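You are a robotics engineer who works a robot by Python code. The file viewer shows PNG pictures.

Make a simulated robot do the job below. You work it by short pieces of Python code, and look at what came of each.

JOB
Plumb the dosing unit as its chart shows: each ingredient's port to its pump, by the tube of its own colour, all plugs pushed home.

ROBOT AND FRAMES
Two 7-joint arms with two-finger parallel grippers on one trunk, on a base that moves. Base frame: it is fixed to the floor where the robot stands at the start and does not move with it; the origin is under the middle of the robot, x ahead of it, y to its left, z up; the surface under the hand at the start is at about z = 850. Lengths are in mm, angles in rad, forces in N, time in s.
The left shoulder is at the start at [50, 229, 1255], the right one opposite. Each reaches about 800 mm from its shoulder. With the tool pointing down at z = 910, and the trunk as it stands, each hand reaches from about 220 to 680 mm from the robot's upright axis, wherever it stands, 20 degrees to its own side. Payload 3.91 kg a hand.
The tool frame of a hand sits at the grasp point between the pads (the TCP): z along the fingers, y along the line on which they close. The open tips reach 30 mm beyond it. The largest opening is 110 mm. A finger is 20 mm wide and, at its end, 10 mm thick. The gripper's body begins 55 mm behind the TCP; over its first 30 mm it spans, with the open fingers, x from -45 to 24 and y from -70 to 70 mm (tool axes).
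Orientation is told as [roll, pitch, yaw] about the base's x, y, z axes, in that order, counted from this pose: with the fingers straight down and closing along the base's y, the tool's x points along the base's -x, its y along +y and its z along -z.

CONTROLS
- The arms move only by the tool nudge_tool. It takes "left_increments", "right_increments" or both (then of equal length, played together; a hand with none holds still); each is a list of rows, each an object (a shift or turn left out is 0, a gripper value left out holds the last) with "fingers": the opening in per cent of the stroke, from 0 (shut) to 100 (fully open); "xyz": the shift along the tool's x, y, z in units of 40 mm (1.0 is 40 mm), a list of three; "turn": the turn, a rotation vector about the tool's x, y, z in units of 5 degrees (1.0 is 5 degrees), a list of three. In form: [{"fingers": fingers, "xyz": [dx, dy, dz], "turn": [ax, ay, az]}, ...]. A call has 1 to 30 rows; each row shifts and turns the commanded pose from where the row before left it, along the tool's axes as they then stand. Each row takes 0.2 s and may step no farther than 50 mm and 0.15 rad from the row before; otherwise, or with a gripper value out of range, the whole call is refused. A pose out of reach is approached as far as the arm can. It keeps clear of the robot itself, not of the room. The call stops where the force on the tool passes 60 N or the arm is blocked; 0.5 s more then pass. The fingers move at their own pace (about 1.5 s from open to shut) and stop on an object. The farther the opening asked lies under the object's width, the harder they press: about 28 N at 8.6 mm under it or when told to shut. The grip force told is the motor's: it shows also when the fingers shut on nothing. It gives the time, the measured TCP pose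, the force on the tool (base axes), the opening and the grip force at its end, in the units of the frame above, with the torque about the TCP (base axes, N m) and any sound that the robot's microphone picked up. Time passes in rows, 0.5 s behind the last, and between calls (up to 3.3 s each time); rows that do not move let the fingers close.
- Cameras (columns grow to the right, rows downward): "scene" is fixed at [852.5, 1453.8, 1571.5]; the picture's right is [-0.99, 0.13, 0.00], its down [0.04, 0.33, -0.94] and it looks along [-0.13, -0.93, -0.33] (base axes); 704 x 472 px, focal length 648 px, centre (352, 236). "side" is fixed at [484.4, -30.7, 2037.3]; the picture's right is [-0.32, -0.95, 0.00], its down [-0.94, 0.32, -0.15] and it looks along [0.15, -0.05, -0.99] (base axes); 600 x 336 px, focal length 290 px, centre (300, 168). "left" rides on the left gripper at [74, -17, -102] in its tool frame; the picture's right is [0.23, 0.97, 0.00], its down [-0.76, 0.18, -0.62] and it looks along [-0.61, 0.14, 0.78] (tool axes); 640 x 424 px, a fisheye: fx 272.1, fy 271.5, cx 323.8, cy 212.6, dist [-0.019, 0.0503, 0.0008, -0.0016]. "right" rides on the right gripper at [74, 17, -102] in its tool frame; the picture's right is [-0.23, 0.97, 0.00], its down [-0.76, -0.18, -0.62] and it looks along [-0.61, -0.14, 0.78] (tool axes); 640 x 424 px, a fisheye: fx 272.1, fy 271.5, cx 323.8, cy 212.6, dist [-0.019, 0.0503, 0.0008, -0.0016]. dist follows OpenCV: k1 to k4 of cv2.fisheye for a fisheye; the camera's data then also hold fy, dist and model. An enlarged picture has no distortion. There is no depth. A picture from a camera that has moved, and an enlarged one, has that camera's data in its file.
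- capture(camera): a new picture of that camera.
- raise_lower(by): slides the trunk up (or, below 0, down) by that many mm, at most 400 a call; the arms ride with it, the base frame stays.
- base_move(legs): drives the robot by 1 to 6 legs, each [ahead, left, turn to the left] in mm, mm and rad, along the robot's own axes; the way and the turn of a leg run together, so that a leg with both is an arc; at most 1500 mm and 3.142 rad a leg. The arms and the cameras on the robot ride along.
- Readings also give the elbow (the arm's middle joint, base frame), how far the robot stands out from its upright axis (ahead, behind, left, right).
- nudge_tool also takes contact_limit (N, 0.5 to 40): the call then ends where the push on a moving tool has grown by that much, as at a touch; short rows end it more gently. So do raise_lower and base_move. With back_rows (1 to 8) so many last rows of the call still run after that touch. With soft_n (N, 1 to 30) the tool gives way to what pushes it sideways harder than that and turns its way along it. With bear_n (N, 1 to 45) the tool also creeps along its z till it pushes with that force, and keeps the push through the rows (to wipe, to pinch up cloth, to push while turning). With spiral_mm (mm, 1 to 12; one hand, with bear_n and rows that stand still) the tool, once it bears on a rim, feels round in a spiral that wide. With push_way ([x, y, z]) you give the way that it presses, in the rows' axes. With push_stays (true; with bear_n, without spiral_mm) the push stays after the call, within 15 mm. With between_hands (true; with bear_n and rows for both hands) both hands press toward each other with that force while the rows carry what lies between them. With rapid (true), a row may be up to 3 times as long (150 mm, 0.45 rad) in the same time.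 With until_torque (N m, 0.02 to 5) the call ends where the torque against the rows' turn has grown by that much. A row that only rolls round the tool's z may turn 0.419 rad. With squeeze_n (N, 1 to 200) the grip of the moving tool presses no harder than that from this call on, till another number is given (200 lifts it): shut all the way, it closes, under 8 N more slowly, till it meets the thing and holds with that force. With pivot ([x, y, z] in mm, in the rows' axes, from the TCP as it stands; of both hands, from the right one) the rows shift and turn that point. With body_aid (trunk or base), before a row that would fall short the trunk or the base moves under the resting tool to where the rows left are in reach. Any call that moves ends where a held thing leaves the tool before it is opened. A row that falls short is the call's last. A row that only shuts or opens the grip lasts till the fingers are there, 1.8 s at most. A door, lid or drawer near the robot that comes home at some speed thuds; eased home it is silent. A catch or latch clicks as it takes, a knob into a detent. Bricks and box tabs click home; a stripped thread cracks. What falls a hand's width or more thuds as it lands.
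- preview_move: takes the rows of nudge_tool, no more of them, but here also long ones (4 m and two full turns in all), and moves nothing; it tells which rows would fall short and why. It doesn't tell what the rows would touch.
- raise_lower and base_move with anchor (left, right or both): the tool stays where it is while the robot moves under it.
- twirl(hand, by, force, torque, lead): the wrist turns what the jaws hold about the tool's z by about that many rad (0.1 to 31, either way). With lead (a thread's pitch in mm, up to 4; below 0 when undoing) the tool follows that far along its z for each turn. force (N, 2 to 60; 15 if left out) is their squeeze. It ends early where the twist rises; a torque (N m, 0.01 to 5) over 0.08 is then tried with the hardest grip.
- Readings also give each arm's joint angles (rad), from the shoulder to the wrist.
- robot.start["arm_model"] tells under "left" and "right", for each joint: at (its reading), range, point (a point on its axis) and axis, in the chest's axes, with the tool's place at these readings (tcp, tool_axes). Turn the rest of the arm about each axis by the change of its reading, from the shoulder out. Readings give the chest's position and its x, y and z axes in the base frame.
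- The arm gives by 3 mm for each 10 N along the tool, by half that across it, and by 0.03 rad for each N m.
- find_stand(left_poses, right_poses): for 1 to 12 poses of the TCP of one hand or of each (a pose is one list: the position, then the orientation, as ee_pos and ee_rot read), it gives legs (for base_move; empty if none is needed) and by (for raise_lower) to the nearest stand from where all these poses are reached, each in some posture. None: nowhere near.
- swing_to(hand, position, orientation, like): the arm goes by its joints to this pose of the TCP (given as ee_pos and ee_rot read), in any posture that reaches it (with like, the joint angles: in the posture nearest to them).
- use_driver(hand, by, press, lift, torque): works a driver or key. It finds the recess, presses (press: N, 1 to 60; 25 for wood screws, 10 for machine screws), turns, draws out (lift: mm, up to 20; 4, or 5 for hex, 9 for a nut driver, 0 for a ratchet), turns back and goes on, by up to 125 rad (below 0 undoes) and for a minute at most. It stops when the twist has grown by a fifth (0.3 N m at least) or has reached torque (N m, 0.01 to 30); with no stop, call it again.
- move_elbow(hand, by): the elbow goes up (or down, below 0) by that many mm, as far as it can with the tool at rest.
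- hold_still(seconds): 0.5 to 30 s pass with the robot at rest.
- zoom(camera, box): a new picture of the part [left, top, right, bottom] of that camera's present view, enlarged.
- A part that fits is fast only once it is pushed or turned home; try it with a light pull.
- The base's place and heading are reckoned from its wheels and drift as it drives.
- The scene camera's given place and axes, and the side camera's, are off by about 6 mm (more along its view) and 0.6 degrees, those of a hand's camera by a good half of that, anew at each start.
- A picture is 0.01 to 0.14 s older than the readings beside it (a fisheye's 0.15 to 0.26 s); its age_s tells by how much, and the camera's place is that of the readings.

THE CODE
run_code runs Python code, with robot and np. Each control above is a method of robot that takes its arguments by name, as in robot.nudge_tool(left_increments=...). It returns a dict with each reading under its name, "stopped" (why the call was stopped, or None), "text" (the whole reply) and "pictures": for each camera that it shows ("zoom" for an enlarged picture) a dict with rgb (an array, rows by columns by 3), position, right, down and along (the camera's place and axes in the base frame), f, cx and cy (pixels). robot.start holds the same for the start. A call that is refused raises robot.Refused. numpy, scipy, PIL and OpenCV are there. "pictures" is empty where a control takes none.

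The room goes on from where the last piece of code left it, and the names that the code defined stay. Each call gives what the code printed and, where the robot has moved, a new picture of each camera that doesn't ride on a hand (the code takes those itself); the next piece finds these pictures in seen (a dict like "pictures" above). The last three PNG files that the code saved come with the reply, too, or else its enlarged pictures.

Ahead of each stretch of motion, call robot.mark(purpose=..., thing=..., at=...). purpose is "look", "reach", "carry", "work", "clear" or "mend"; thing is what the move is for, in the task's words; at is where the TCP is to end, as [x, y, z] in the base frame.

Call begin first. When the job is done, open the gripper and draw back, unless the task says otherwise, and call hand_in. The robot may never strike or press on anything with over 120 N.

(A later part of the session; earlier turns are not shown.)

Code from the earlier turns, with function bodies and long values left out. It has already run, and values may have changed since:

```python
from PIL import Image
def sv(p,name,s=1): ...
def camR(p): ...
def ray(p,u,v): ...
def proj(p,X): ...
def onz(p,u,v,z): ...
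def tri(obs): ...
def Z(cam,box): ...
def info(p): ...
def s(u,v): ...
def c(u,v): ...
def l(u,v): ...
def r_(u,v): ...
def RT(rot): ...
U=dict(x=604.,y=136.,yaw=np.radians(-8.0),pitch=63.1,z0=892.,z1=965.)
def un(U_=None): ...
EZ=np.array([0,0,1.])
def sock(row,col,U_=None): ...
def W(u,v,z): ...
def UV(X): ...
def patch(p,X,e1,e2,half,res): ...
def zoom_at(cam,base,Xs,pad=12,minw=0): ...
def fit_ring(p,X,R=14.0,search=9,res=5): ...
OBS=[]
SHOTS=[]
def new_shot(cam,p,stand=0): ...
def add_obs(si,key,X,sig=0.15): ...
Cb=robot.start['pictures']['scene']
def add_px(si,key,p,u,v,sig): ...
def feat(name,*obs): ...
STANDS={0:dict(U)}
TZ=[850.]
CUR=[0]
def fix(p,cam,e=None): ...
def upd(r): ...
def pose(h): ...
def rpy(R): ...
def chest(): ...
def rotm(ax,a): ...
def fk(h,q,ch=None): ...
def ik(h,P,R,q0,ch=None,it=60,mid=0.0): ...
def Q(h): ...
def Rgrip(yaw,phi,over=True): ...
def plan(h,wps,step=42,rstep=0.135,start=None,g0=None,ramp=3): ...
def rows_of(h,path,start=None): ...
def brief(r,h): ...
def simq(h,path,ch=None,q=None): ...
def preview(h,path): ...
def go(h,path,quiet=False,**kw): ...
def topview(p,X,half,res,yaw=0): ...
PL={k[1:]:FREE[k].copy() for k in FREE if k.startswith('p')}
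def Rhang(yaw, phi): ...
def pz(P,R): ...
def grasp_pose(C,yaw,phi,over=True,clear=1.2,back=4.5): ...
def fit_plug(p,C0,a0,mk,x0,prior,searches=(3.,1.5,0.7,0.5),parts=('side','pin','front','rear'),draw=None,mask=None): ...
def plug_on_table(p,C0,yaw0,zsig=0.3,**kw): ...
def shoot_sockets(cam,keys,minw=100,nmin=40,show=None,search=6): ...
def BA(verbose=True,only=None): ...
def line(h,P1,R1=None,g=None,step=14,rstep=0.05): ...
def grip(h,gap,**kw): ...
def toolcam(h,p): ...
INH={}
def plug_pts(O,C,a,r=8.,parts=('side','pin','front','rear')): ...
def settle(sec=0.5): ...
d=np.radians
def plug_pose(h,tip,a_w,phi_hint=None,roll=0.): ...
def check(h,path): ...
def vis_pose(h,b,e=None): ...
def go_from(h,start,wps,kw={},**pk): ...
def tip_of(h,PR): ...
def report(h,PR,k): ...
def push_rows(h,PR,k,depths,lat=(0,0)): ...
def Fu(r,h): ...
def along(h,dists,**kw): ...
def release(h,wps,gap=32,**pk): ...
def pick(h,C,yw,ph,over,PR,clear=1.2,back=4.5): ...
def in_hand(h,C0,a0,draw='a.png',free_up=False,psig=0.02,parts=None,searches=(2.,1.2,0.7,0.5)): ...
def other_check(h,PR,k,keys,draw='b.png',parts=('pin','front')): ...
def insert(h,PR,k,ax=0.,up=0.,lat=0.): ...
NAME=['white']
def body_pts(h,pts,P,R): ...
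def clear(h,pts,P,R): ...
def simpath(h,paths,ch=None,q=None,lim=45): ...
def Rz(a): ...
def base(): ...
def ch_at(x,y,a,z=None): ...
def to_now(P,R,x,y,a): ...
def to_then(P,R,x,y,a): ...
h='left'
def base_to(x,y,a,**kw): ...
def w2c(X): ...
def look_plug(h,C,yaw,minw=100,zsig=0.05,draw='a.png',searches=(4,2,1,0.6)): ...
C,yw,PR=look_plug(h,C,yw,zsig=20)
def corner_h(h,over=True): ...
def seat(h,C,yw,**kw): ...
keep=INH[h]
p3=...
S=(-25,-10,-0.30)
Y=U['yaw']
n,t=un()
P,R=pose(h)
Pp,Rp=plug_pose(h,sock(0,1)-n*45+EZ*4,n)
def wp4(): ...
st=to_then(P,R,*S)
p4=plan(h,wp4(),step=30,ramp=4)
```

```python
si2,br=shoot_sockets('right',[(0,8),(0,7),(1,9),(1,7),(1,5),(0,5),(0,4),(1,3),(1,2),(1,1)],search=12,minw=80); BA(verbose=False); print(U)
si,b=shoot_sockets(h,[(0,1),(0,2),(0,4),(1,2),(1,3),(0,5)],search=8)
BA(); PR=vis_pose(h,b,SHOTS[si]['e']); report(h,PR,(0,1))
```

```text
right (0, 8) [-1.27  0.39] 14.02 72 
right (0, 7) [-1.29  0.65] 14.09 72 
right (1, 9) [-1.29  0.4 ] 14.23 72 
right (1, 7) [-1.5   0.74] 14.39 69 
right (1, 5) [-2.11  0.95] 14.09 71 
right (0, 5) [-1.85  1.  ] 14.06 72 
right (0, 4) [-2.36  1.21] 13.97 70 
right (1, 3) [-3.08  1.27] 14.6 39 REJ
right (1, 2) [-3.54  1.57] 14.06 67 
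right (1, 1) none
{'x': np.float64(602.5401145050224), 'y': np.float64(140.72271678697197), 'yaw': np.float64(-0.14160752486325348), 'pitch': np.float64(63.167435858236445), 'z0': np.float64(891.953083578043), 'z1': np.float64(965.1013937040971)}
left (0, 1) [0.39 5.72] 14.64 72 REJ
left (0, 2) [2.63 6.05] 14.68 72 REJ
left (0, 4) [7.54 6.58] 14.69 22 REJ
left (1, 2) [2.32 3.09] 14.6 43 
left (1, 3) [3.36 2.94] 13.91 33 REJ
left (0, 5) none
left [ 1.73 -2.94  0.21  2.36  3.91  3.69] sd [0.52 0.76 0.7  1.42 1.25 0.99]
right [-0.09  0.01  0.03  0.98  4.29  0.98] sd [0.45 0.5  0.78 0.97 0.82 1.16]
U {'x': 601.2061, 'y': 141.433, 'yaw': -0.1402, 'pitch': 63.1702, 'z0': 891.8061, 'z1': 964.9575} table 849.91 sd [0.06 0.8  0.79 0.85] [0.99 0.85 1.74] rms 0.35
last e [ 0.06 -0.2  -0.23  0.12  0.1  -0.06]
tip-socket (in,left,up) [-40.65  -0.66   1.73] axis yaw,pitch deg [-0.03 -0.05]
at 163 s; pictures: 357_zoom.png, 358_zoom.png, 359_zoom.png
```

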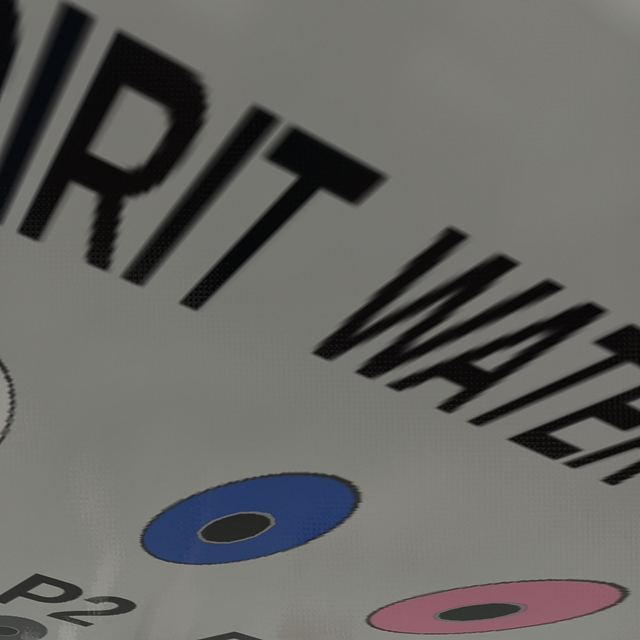

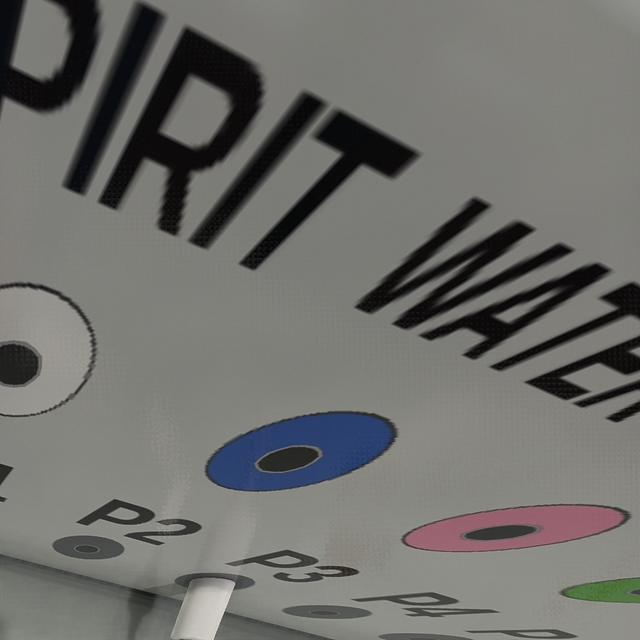

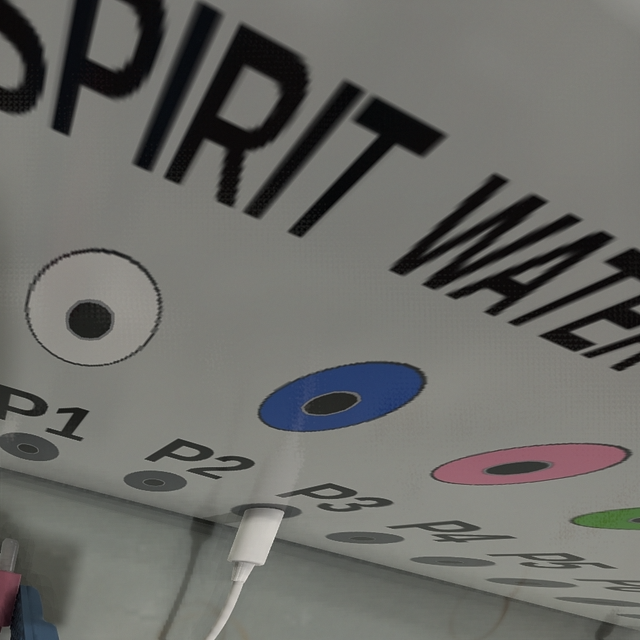

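```python
def relocate(cam,keys,minw=90,search=12,show=None,nmin=40,iters=2,verbose=True):
    b=robot.capture(camera=cam)['pictures'][cam]; bf=fix(b,cam); si=new_shot(cam,b,CUR[0]); zs={}; n,t=un()
    for k in keys:
        uv=proj(bf,sock(*k))[0]
        if not(12<uv[0]<628 and 12<uv[1]<412): continue
        Xs=[sock(*k)+a_*24*t+b_*24*EZ for a_ in(-1,1) for b_ in(-1,1)]
        try: zs[k]=zoom_at(cam,bf,np.array(Xs),pad=4,minw=minw)
        except robot.Refused: pass
    for it in range(iters):
        OBS[:]=[o for o in OBS if o['shot']!=si]; tiles=[]; msg=[]
        for k,z in zs.items():
            zf=fix(z,cam,SHOTS[si].get('e')); f=fit_ring(zf,sock(*k),search=search if it==0 else 4)
            if f is None: msg.append('%s none'%(k,)); continue
            good=f['n']>=(nmin if it else 36) and abs(f['R']-14.1)<(0.45 if it else 1.0); tiles.append(f['im'])
            msg.append('%s %s n%d%s'%(k,np.round(f['off'],1),f['n'],'' if good else ' REJ'))
            if good: u,v=proj(zf,f['X'])[0]; add_px(si,k,z,u,v,0.15)
        BA(verbose=False)
    if verbose: print(cam,'; '.join(msg)); print('  U x,y,yaw',round(U['x'],1),round(U['y'],1),round(U['yaw'],4),'z0',round(U['z0'],1),'e',SHOTS[si]['e'])
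    if show and tiles: Image.fromarray(np.hstack(tiles)).save(show)
    return si,b
si,b=relocate(h,[(0,1),(0,2),(0,4),(1,2),(1,3),(0,5)],show='c.png'); PR=vis_pose(h,b,SHOTS[si]['e']); report(h,PR,(0,1)); report(h,pose(h),(0,1))
n,t=un()
r=go_from(h,PR,[plug_pose(h,sock(0,1)-n*6,n)],step=16,rstep=0.05,ramp=2); settle()
si,b=relocate(h,[(0,1),(0,2),(0,4)],search=6,nmin=30); PR=vis_pose(h,b,SHOTS[si]['e']); report(h,PR,(0,1)); report(h,pose(h),(0,1))
sv(zoom_at(h,fix(b,h),sock(0,1)-n*12,minw=110),'a.png',1.2)
bs=fix(Z('scene',[380,300,430,350]),'scene'); sv(bs,'b.png',1.5)
```

```text
left (0, 1) [-0.  0.] n72; (0, 2) [0.1 0.1] n72; (0, 4) [-0.   0.1] n72; (1, 2) [-0.  -0.1] n72; (1, 3) [-0.2 -0. ] n71; (0, 5) [0.5 0.2] n67
  U x,y,yaw 601.5 141.2 -0.1412 z0 891.7 e [ 0.03 -0.07 -0.27  0.97  0.53 -0.94]
tip-socket (in,left,up) [-40.92  -0.47   1.88] axis yaw,pitch deg [ 0.09 -0.  ]
tip-socket (in,left,up) [-42.08  -1.83   2.99] axis yaw,pitch deg [-0.02  0.06]
 t 164.4 stop None pos [554.3, 146.1, 915.7] rot [0.002, 0.439, 2.992] F [-0.1, -0.3, 0.0] gap 14.7 grip 28.5 
  q [1.41, 1.012, -1.913, 1.74, -2.201, 0.895, 1.176] elbow [332.6, 388.3, 1221.6] chest [-27.3, -7.8, 1258.1]
  > left joints allow a turn about the tool's z of: [4.363, -1.92]
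  > stops so far: 1
left (0, 1) [0.  0.1] n72; (0, 2) [0.1 0.1] n72; (0, 4) [0.5 0.4] n71
  U x,y,yaw 601.2 140.9 -0.1413 z0 891.8 e [-0.6  -0.55 -0.01  0.35 -0.3  -0.28]
tip-socket (in,left,up) [-6.12 -0.13  0.38] axis yaw,pitch deg [ 0.09 -0.06]
tip-socket (in,left,up) [-7.18 -1.67  0.36] axis yaw,pitch deg [-0.01 -0.06]
at 166 s; pictures: scene, side, c.png, a.png, b.png
```

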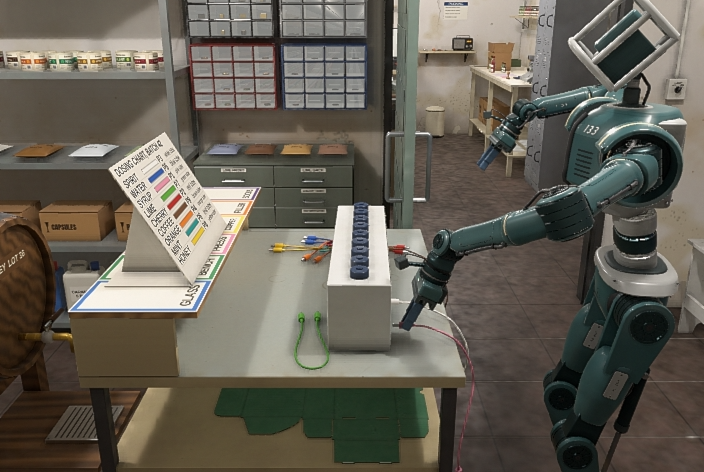

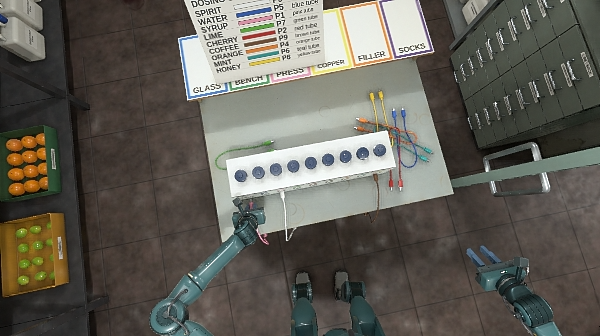

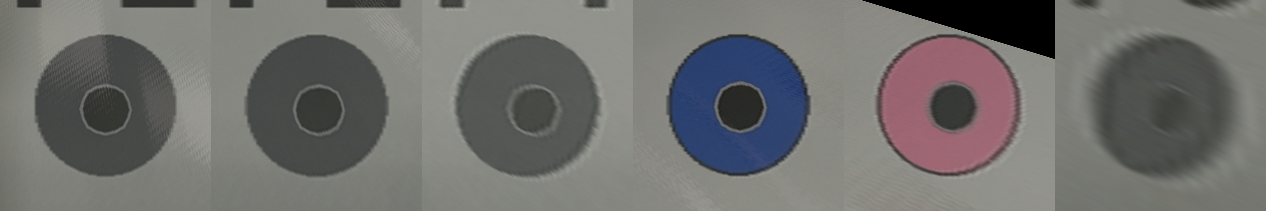

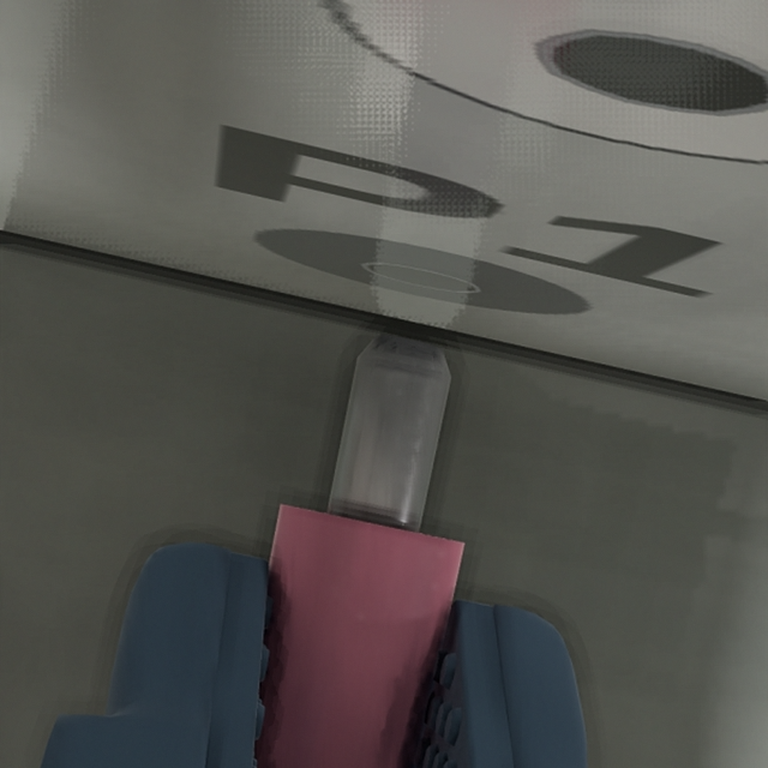

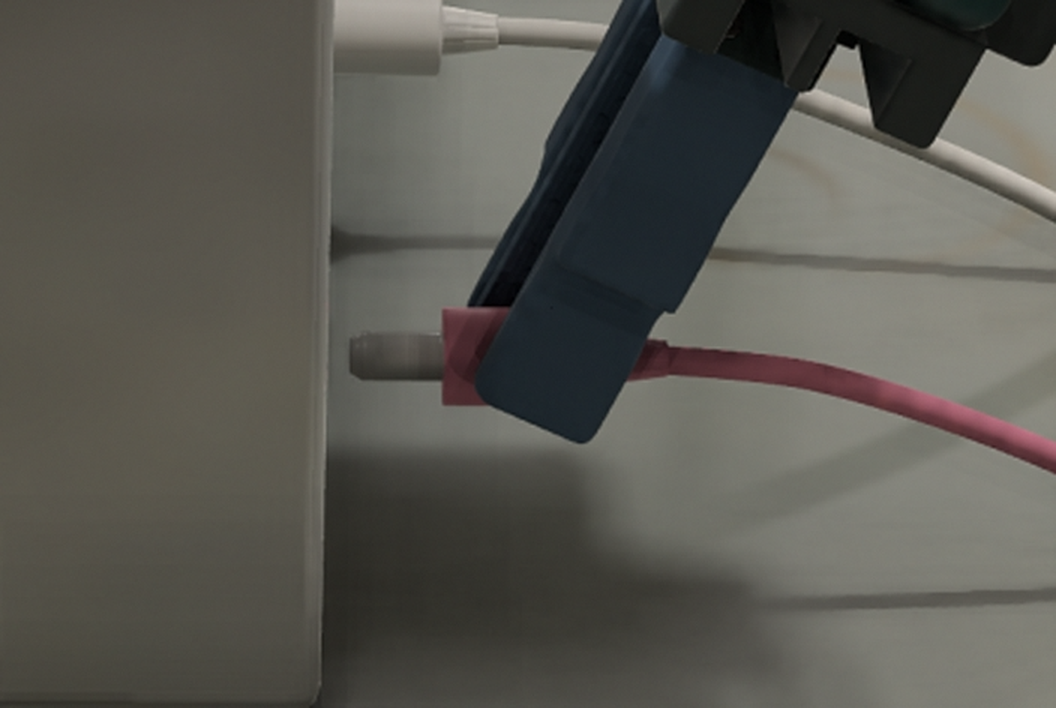

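```python
def c2w(X):
    u0=STANDS[0]; da=u0['yaw']-U['yaw']; return np.array([u0['x'],u0['y'],0])+Rz(da)@(np.array(X)-[U['x'],U['y'],0])
SREF=[0.,0.]
def scene_fit(Cc,ac,parts,draw=None,pitch=True,searches=(3,1.5,0.8,0.6)):
    Cw=c2w(Cc); aw=Rz(STANDS[0]['yaw']-U['yaw'])@ac
    z=fix(zoom_at('scene',fix(Cb,'scene'),Cw,minw=50),'scene')
    def mk(x):
        a=aw+EZ*x[2]/50; a=a/np.linalg.norm(a); return Cw+EZ*x[0]+aw*x[1]+(aw-a)*20,a,8.
    x,C,a,ni,nt=fit_plug(z,Cw,aw,mk,np.zeros(3),lambda x:[x[0]/5,x[1]/3,x[2]/(3 if pitch else 0.01)],parts=parts,searches=searches,draw=draw)
    print('scene fit up,axial',x[:2],'pitch deg %.1f'%np.degrees(x[2]/50),ni,nt); return x
n,t=un()
xr=scene_fit(sock(0,3)-n*13,n,('side','rear'),draw='a.png',pitch=False)
x=scene_fit(PR[0]+PR[1]@INH[h][0],PR[1]@INH[h][1],('pin','front'),draw='b.png')
```

```text
scene fit up,axial [-1.42 -1.19] pitch deg 0.0 25 40
scene fit up,axial [-0.91 -0.99] pitch deg 0.1 12 16
at 166 s; pictures: a.png, b.png
```

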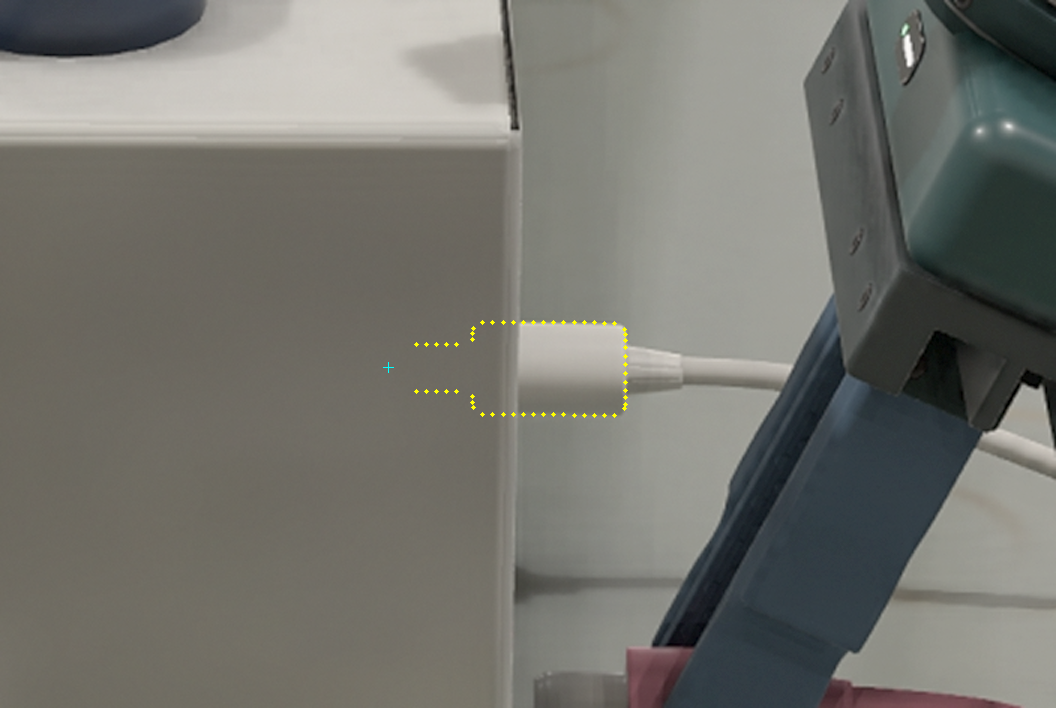

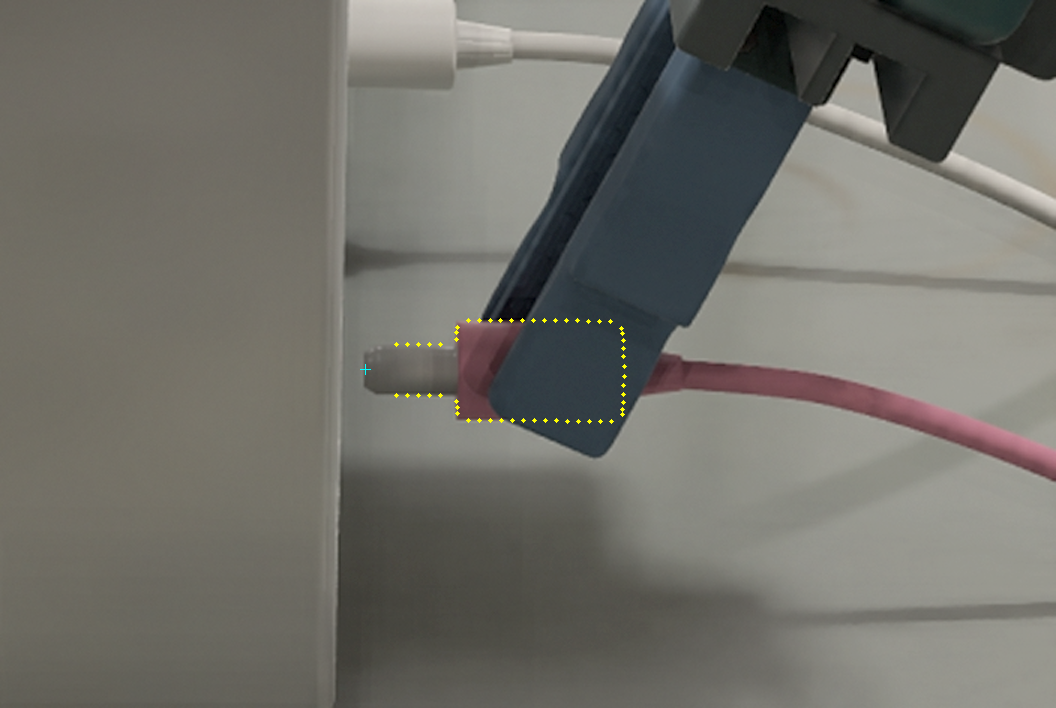

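```python
NAME[0]='pink'
def brief(r,h):
    print(' t',r['time_s'],'stop',r['stopped'],'pos',r[h+'_ee_pos'],'rot',r[h+'_ee_rot'],'F',r[h+'_wrist_force'],'gap',r[h+'_finger_gap'],'\n  q',r[h+'_joint angles'],'elbow',r[h+'_elbow'],'chest z',r['chest position'][2])
    known=('time_s','left_','right_','trunk travel','robot x','stands out','chest ','stops so far')
    for ln in r['text'].split('\n'):
        if not ln.startswith(known) and 'joints allow' not in ln and ln!=r['stopped']: print('  >',ln)
ok=insert(h,PR,(0,1),up=-0.3); print(ok)
sv(Z('scene',[380,300,430,350]),'a.png',1.)
# plan for green
S1=(140,0,-0.45); ph3=d(22)
Pg,Rg=grasp_pose(w2c(PL['greenA']),d(-93),ph3,clear=0,back=3.5); hov=Pg+EZ*12
up1=to_now(Pg+[5,10,235],Rg,*S1); print(up1[0],UV(up1[0]))
P,R=pose(h)
p1=release(h,[(P+[-45,35,170],Rgrip(d(-35),d(20))),up1],step=40)
q=simpath(h,[('out',p1)]); check(h,p1)
p2=plan(h,[(hov+[3,0,70],Rg),(hov,Rg),(Pg,Rg)],start=to_then(*up1,*S1))
p3=plan(h,[(Pg+[3,12,90],Rg),(np.array([810,80,1170.]),Rgrip(d(-85),d(43))),(np.array([825,130,1340.]),Rgrip(d(-70),d(60))),(np.array([825,160,1395.]),Rgrip(d(-62),d(63)))],start=(Pg,Rg))
q=simpath(h,[('down',p2),('lift',p3)],ch_at(*S1),q)
```

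```text
feel: stop None F [-4.71 -0.27 -0.8 ]
tip-socket (in,left,up) [ 3.82 -0.22 -0.52] axis yaw,pitch deg [-0.42 -0.46]
 t 169.3 stop None pos [575.5, 145.2, 916.4] rot [-0.001, 0.425, 2.984] F [-12.8, 2.8, 0.3] gap 14.7 
  q [1.41, 0.963, -1.899, 1.634, -2.115, 0.878, 1.082] elbow [339.9, 371.7, 1219.8] chest z 1258.5
  > heard: snap
  F(in,left,up) [-13.07   0.97   0.3 ] T [0.03, 0.26, 0.06]
tip-socket (in,left,up) [13.64  0.67  0.2 ] axis yaw,pitch deg [-0.34 -0.86]
 t 170.2 stop None pos [574.4, 144.1, 916.0] rot [-0.001, 0.445, 2.986] F [3.5, -0.8, -1.8] gap 14.7 
  q [1.403, 0.976, -1.895, 1.658, -2.162, 0.874, 1.117] elbow [338.5, 375.4, 1221.7] chest z 1257.9
  F(in,left,up) [ 3.58 -0.3  -1.8 ] T [0.04, 0.03, 0.01]
tip-socket (in,left,up) [13.18 -0.5   0.6 ] axis yaw,pitch deg [-0.23  0.29]
True
[ 627.75  109.85 1116.4 ] [  30.62  -27.05 1116.4 ]
out 16 maxerr 0.0 end q [ 1.57  0.83 -1.45  1.15 -1.33  1.43 -0.87] margin [1.4  1.23 0.8  0.59 0.65 0.58 1.93] end elbow [ 366.  336. 1260.] 
    near: {'finger-unit': 3, 'cam-unit': 20, 'cam-caps': 28, 'body-unit': 29, 'wrist-unit': 33, 'finger-table': 34}
preview 16 rows: every row is in reach
down 8 maxerr 0.0 end q [ 1.12  0.7  -1.41  0.94 -1.42  1.05 -1.07] margin [1.41 1.1  1.08 0.9  1.44 0.61 1.93] end elbow [ 569.  252. 1152.] 
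    near: {'finger-table': 0, 'body-unit': 10, 'fore-caps': 19, 'fore-unit': 26, 'finger-shelves': 29, 'wrist-unit': 30, 'finger-unit': 38}
lift 15 maxerr 0.0 end q [ 1.83  1.2  -1.13  1.19 -1.14  1.3  -0.54] margin [1.14 1.12 1.16 0.94 1.43 0.7  1.95] end elbow [ 518.  385. 1299.] 
    near: {'body-unit': 10, 'finger-table': 13, 'fore-caps': 30, 'wrist-unit': 31, 'fore-unit': 37, 'finger-unit': 39, 'finger-shelves': 43}
at 170 s; pictures: scene, side, a.png
```

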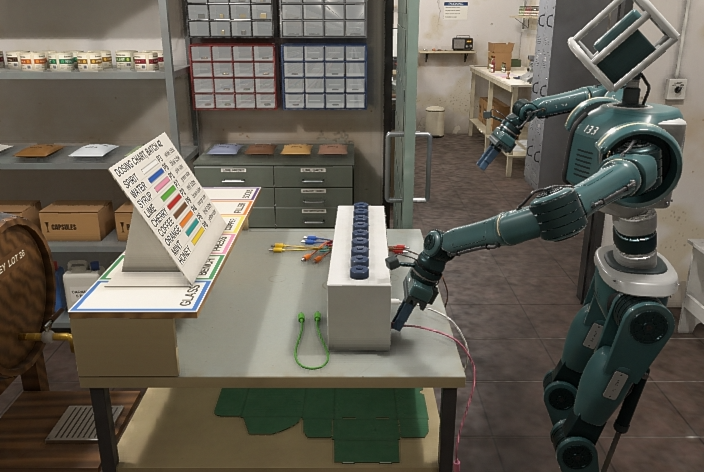

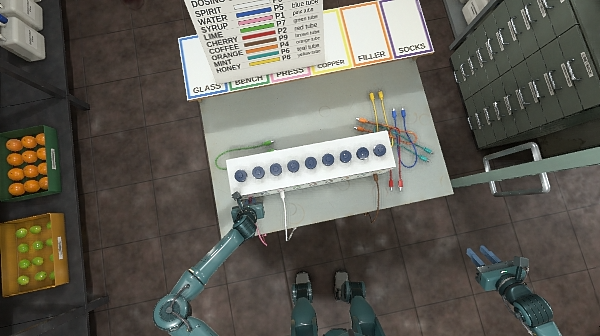

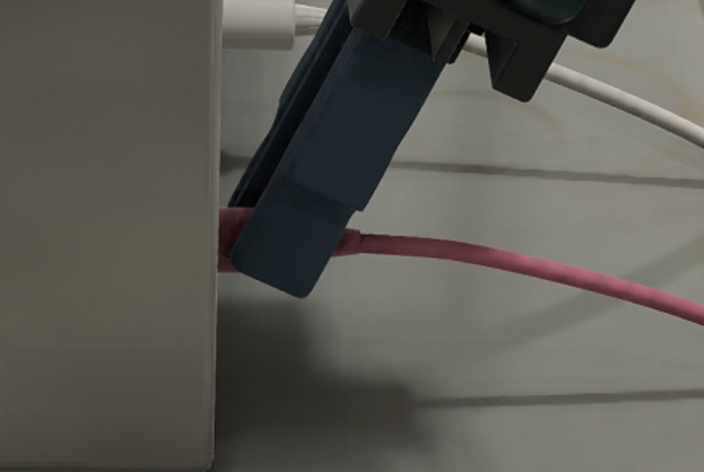

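```python
robot.mark(purpose='clear',thing='pink plug in pump P1',at=[float(v) for v in up1[0]])
r=go(h,p1)
robot.mark(purpose='reach',thing='green tube plug',at=[float(v) for v in Pg])
base_to(*S1); settle()
si2,br=relocate('right',[(0,8),(0,7),(1,9),(1,7),(1,5),(0,5),(0,4),(1,3),(1,2)],minw=80)
sv(robot.capture(camera='left')['pictures']['left'],'b.png',1.5)
C,yw,PR=look_plug(h,w2c(PL['greenA']),d(-93),minw=70,draw='a.png'); print(UV(C))
```

```text
t 174.5 stop None pos [626.1, 109.1, 1117.8] rot [0.006, 0.377, 1.665] F [-1.1, -0.4, -0.2] gap 31.6 
  q [1.684, 0.827, -1.648, 1.147, -1.21, 1.37, -0.887] elbow [362.9, 334.8, 1281.6] chest z 1257.3
  err [-1.65 -0.75  1.4 ] [ 6.4  6.2 -3.7]
base [137.4, 1.8, -0.446] stop None t 176.3 stands out [642.0, 295.0, 505.0, 578.0] L [801.0, 22.3, 1116.7] R [265.9, -524.5, 1120.9]
  > stops so far: 1
right (0, 8) [-0.1  0. ] n72; (0, 7) [0. 0.] n72; (1, 9) [-0.  0.] n72; (1, 7) [ 0.2 -0.1] n72; (1, 5) [ 0. -0.] n70; (0, 5) [-0.1  0.1] n72; (0, 4) [-0. -0.] n72; (1, 3) none; (1, 2) [-1.5  0.5] n34 REJ
  U x,y,yaw 601.5 142.2 -0.1425 z0 891.8 e [-0.    0.   -0.05  0.8   0.33 -0.08]
plug [797.13   8.94 857.83] yaw -90.9 inl 55 / 56
[ 212.56 -104.17  857.83]
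at 177 s; pictures: scene, side, b.png, a.png
```

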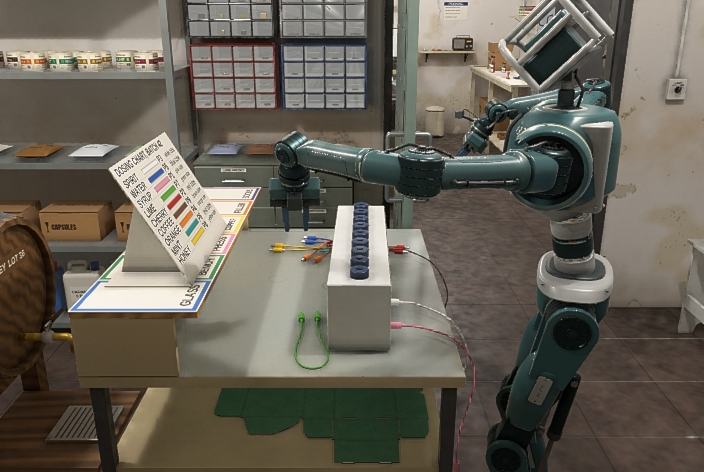

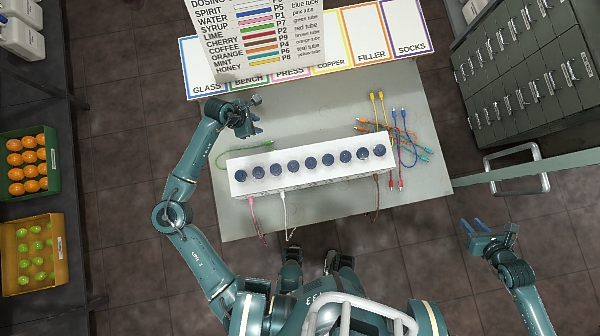

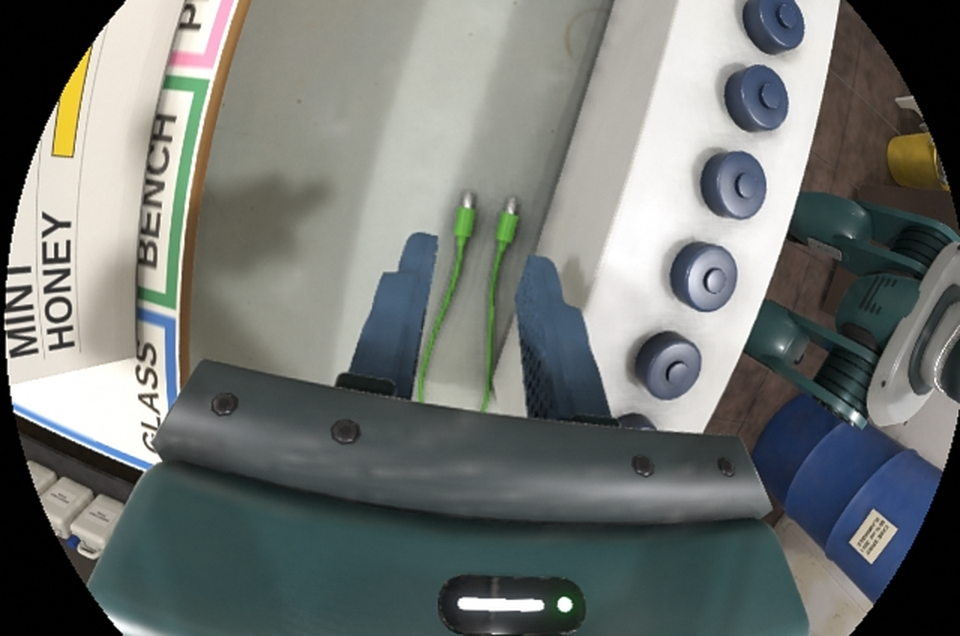

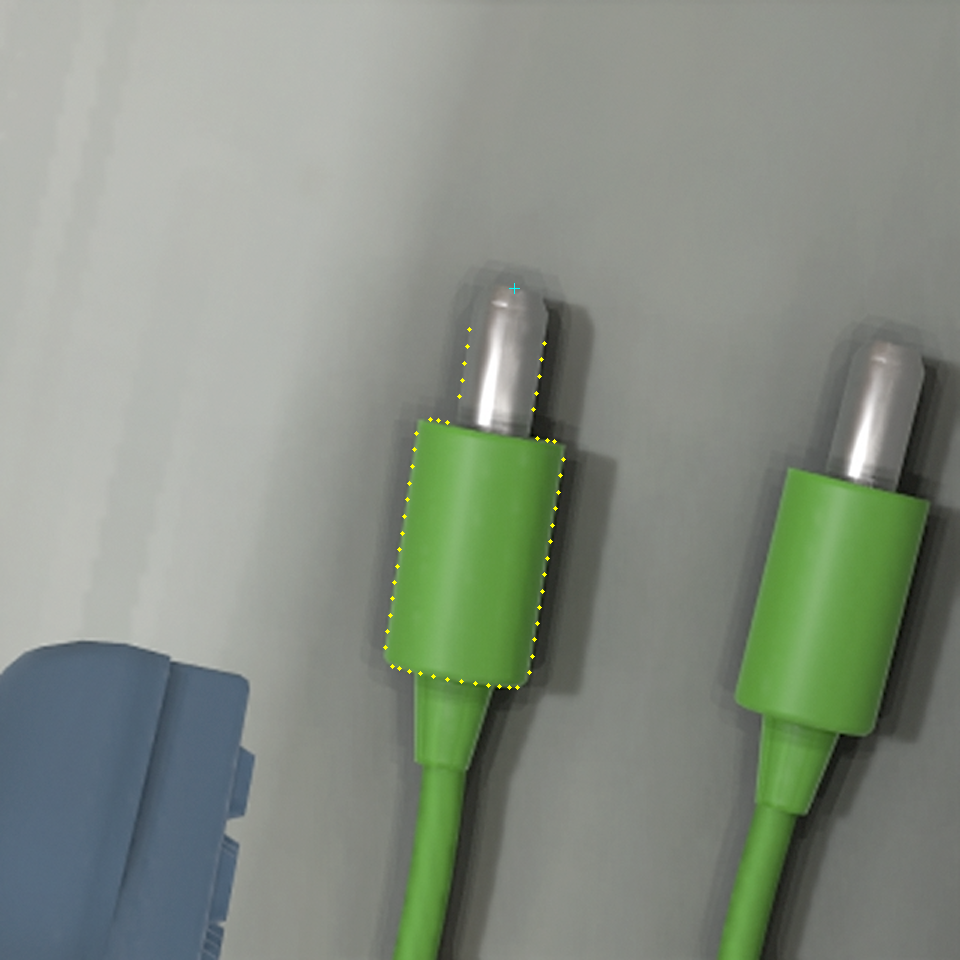

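```python
def clear_now(h,lim=45):
    P,R=pose(h); pts=fk(h,Q(h))[2]; print('  clearance',{'%s-%s'%k:int(v) for k,v in sorted(clear(h,pts,P,R).items(),key=lambda kv:kv[1]) if v<lim})
Pg,Rg=grasp_pose(C,d(-96),ph3,clear=0,back=3.5); hov=Pg+EZ*25
path=plan(h,[(hov+[4,0,80],Rg),(hov+[1,0,0],Rg)],step=36)
if check(h,path):
    r=go(h,path); settle(); clear_now(h)
    C,yw,PR=look_plug(h,C,yw)
    sv(Z('scene',[250,200,420,340]),'b.png',1.5)
```

```text
preview 8 rows: every row is in reach
 t 178.8 stop None pos [800.2, 17.7, 907.1] rot [0.001, 0.383, 1.472] F [-0.2, 0.2, 0.8] gap 31.6 
  q [1.278, 0.714, -1.642, 0.946, -1.229, 1.038, -1.138] elbow [581.4, 254.9, 1183.4] chest z 1257.7
  err [ 0.92 -2.19  0.7 ] [1.1 0.8 5.5]
  clearance {'body-unit': 15, 'finger-table': 25, 'wrist-unit': 36, 'finger-unit': 43}
plug [796.82   8.48 857.82] yaw -91.0 inl 54 / 56
at 179 s; pictures: scene, side, a.png, b.png
```

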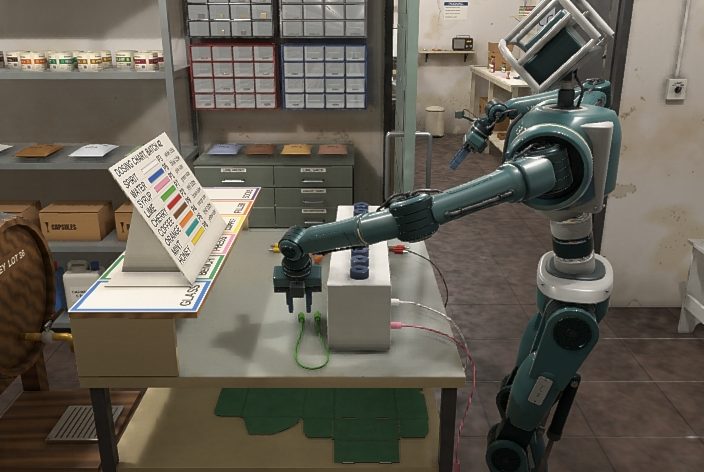

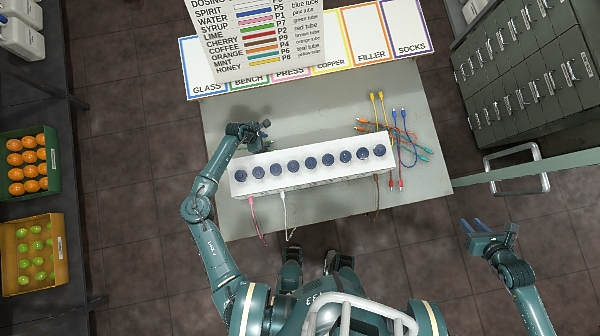

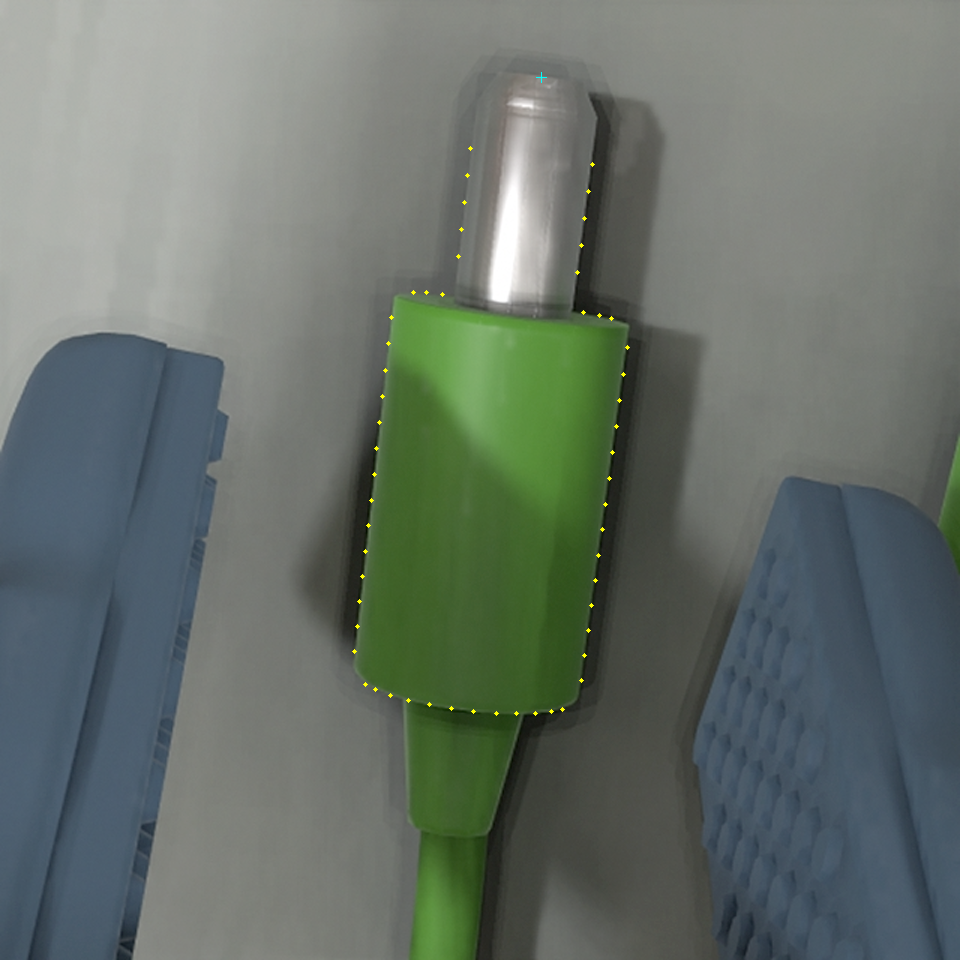

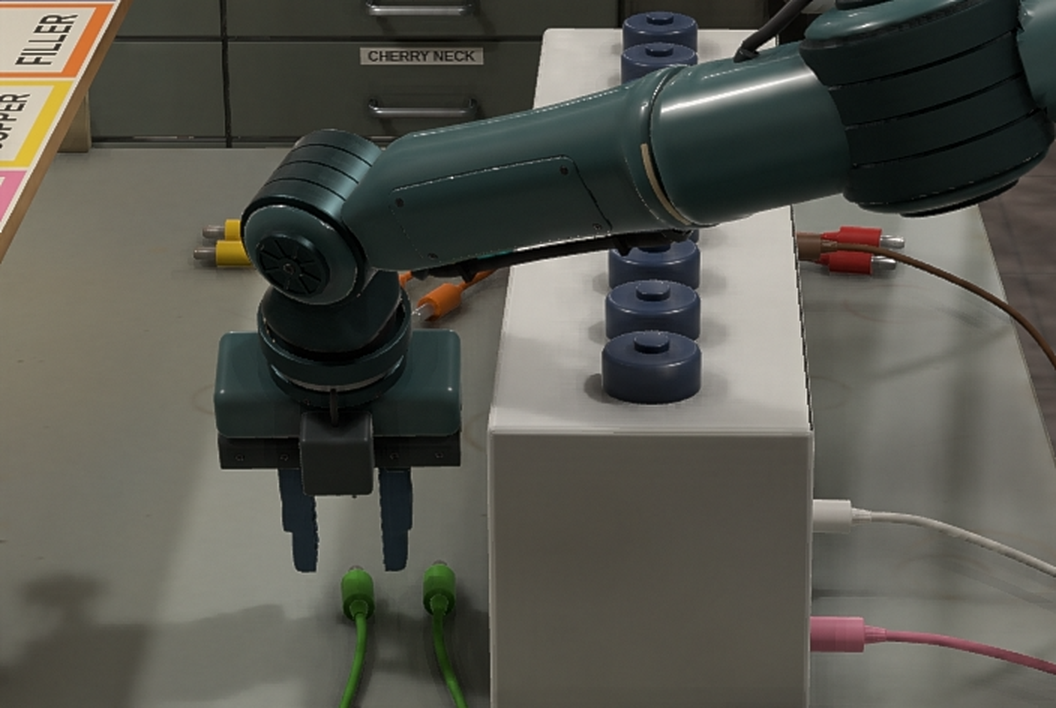

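```python
def pick(h,C,yw,ph,over,PR,back=3.5,**kw):
    Pg,Rg=grasp_pose(C,yw,ph,over,clear=0,back=back); z0=PR[0][2]-Pg[2]
    dzs=[x for x in np.arange(4,z0-2,4.8)[::-1]]+[2,0.7,-0.5,-1.7,-3]
    path=[(Pg+EZ*dz,Rg,None) for dz in dzs]
    r=upd(robot.nudge_tool(**{h+'_increments':rows_of(h,path,PR)},contact_limit=2.5)); ch_=corner_h(h,over); print('touch',bool(r['stopped']),'corner height %.1f'%ch_,'vs plan',pose(h)[0]-Pg)
    if ch_>2.0: brief(r,h); return None
    grip(h,0); return seat(h,C,yw,**kw)
pick(h,C,d(-95),ph3,True,PR)
P,R=pose(h)
p3=plan(h,[(P+[4,8,70],R),(np.array([820,55,1170.]),Rgrip(d(-84),d(42))),(np.array([825,50,1370.]),Rgrip(d(-62),d(64))),(np.array([815,10,1575.]),Rgrip(d(-42),d(82)))],step=34,ramp=4)
simpath(h,[('lift',p3)]); check(h,p3)
```

```text
touch True corner height -0.2 vs plan [ 0.52  0.65 -0.2 ]
 t 182.5 stop None pos [796.2, 18.8, 882.0] rot [0.003, 0.38, 1.478] F [-0.8, 0.5, 0.1] gap 14.6 
  q [1.229, 0.691, -1.639, 0.906, -1.229, 0.998, -1.159] elbow [574.9, 249.3, 1170.6] chest z 1257.7
in hand [ 0.99 -0.79 26.4 ] [ 0.93 -0.01  0.37] d(ax,lat,down) [ 0.5  -0.79  0.  ] pitch,yaw deg [ 0.   -0.76] inl 27 / 56
lift 24 maxerr 0.0 end q [ 2.1   0.81 -1.19  1.21 -1.74  0.99  0.21] margin [0.87 1.11 0.99 0.9  1.13 0.72 1.87] end elbow [ 549.  293. 1379.] 
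    near: {'finger-table': 8, 'body-unit': 12, 'wrist-unit': 32, 'fore-caps': 32, 'fore-unit': 36, 'finger-shelves': 38, 'finger-unit': 39}
preview 24 rows: every row is in reach
at 183 s; pictures: scene, side, a.png
```

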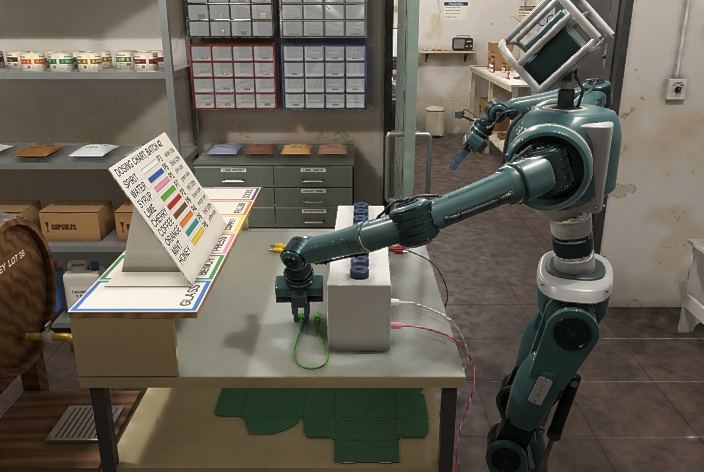

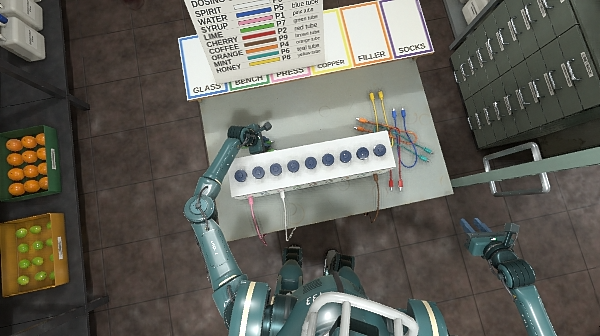

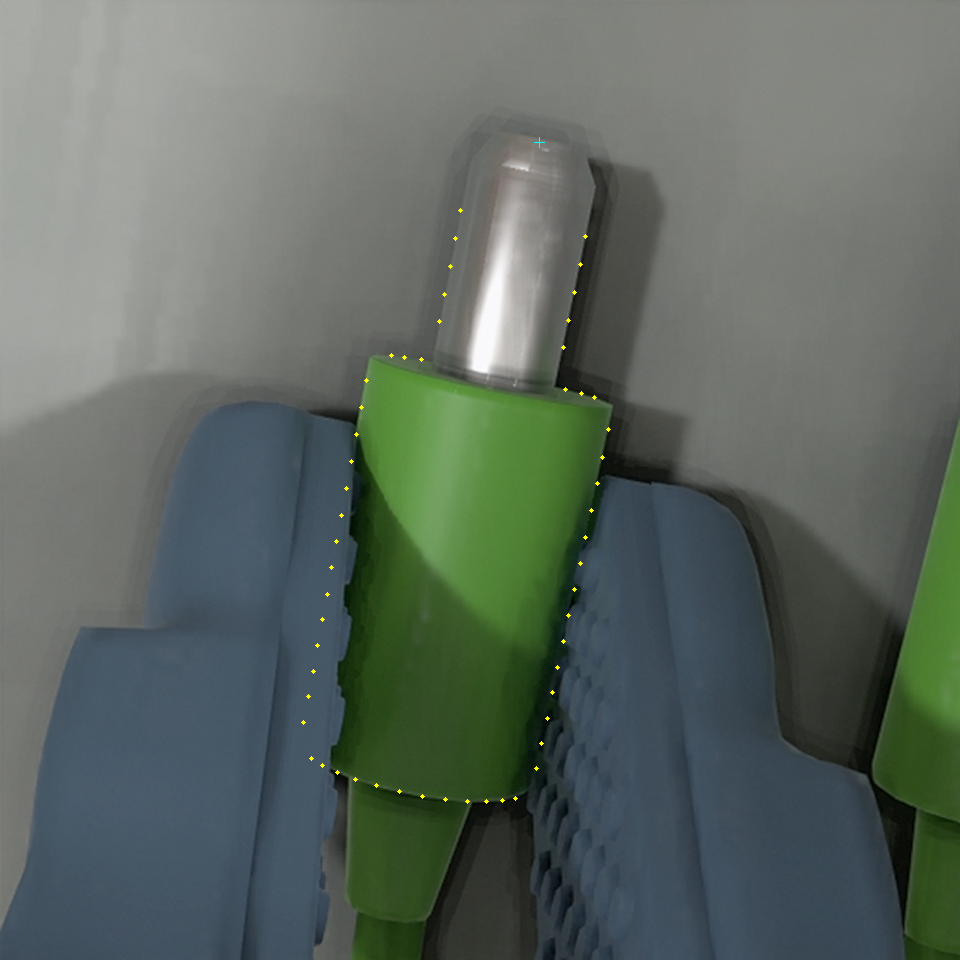

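```python
def soft_start(h,wps,**kw):
    P,R=pose(h); pre=[(P+EZ*dz,R,None) for dz in (2,6,13)]
    return pre+plan(h,wps,start=pre[-1][:2],**kw)
p3=soft_start(h,[(P+[4,8,80],R),(np.array([820,55,1170.]),Rgrip(d(-84),d(42))),(np.array([825,50,1370.]),Rgrip(d(-62),d(64))),(np.array([815,10,1575.]),Rgrip(d(-42),d(82)))],step=34,ramp=4)
robot.mark(purpose='carry',thing='green tube plug to pump P7',at=[float(v) for v in sock(0,7)-n*25+EZ*23])
r=go(h,p3); settle()
sv(Z('scene',[150,0,470,400]),'a.png',2)
S=(50,-130,-0.1); Y=U['yaw']; n,t=un(); P,R=pose(h); vP=-6*U['pitch']
Pp,Rp=plug_pose(h,sock(0,7)-n*45+EZ*4,n)
def wp4(): return [(W(-60,-300,1565),Rgrip(d(-14),d(78))),(W(-125,vP,1440),Rgrip(Y,d(58))),(W(-125,vP,1250),Rgrip(Y,d(32))),(Pp+EZ*45-n*34,Rp),(Pp,Rp)]
st=to_then(P,R,*S); print(st[0],UV(st[0]))
simpath(h,[('in',plan(h,wp4(),start=st,step=36,ramp=4))],ch_at(*S))
```

```text
t 188.3 stop None pos [813.8, 14.7, 1574.6] rot [-0.009, 1.437, 2.406] F [0.2, 0.1, -0.5] gap 14.5 
  q [2.215, 0.843, -1.396, 1.23, -1.63, 0.909, 0.229] elbow [537.7, 310.4, 1391.6] chest z 1255.8
  err [-1.2  4.7 -0.4] [-3.  -5.1  6.4]
[ 681.76  111.14 1574.3 ] [  83.84  -19.39 1574.3 ]
in 32 maxerr 0.0 end q [ 1.39  0.09 -1.89  1.67 -2.19  1.29  1.71] margin [0.43 0.48 0.65 0.53 0.67 0.39 1.11] end elbow [ 426.   72. 1193.] 
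    near: {'finger-table': 38, 'cam-unit': 44}
at 189 s; pictures: scene, side, a.png
```

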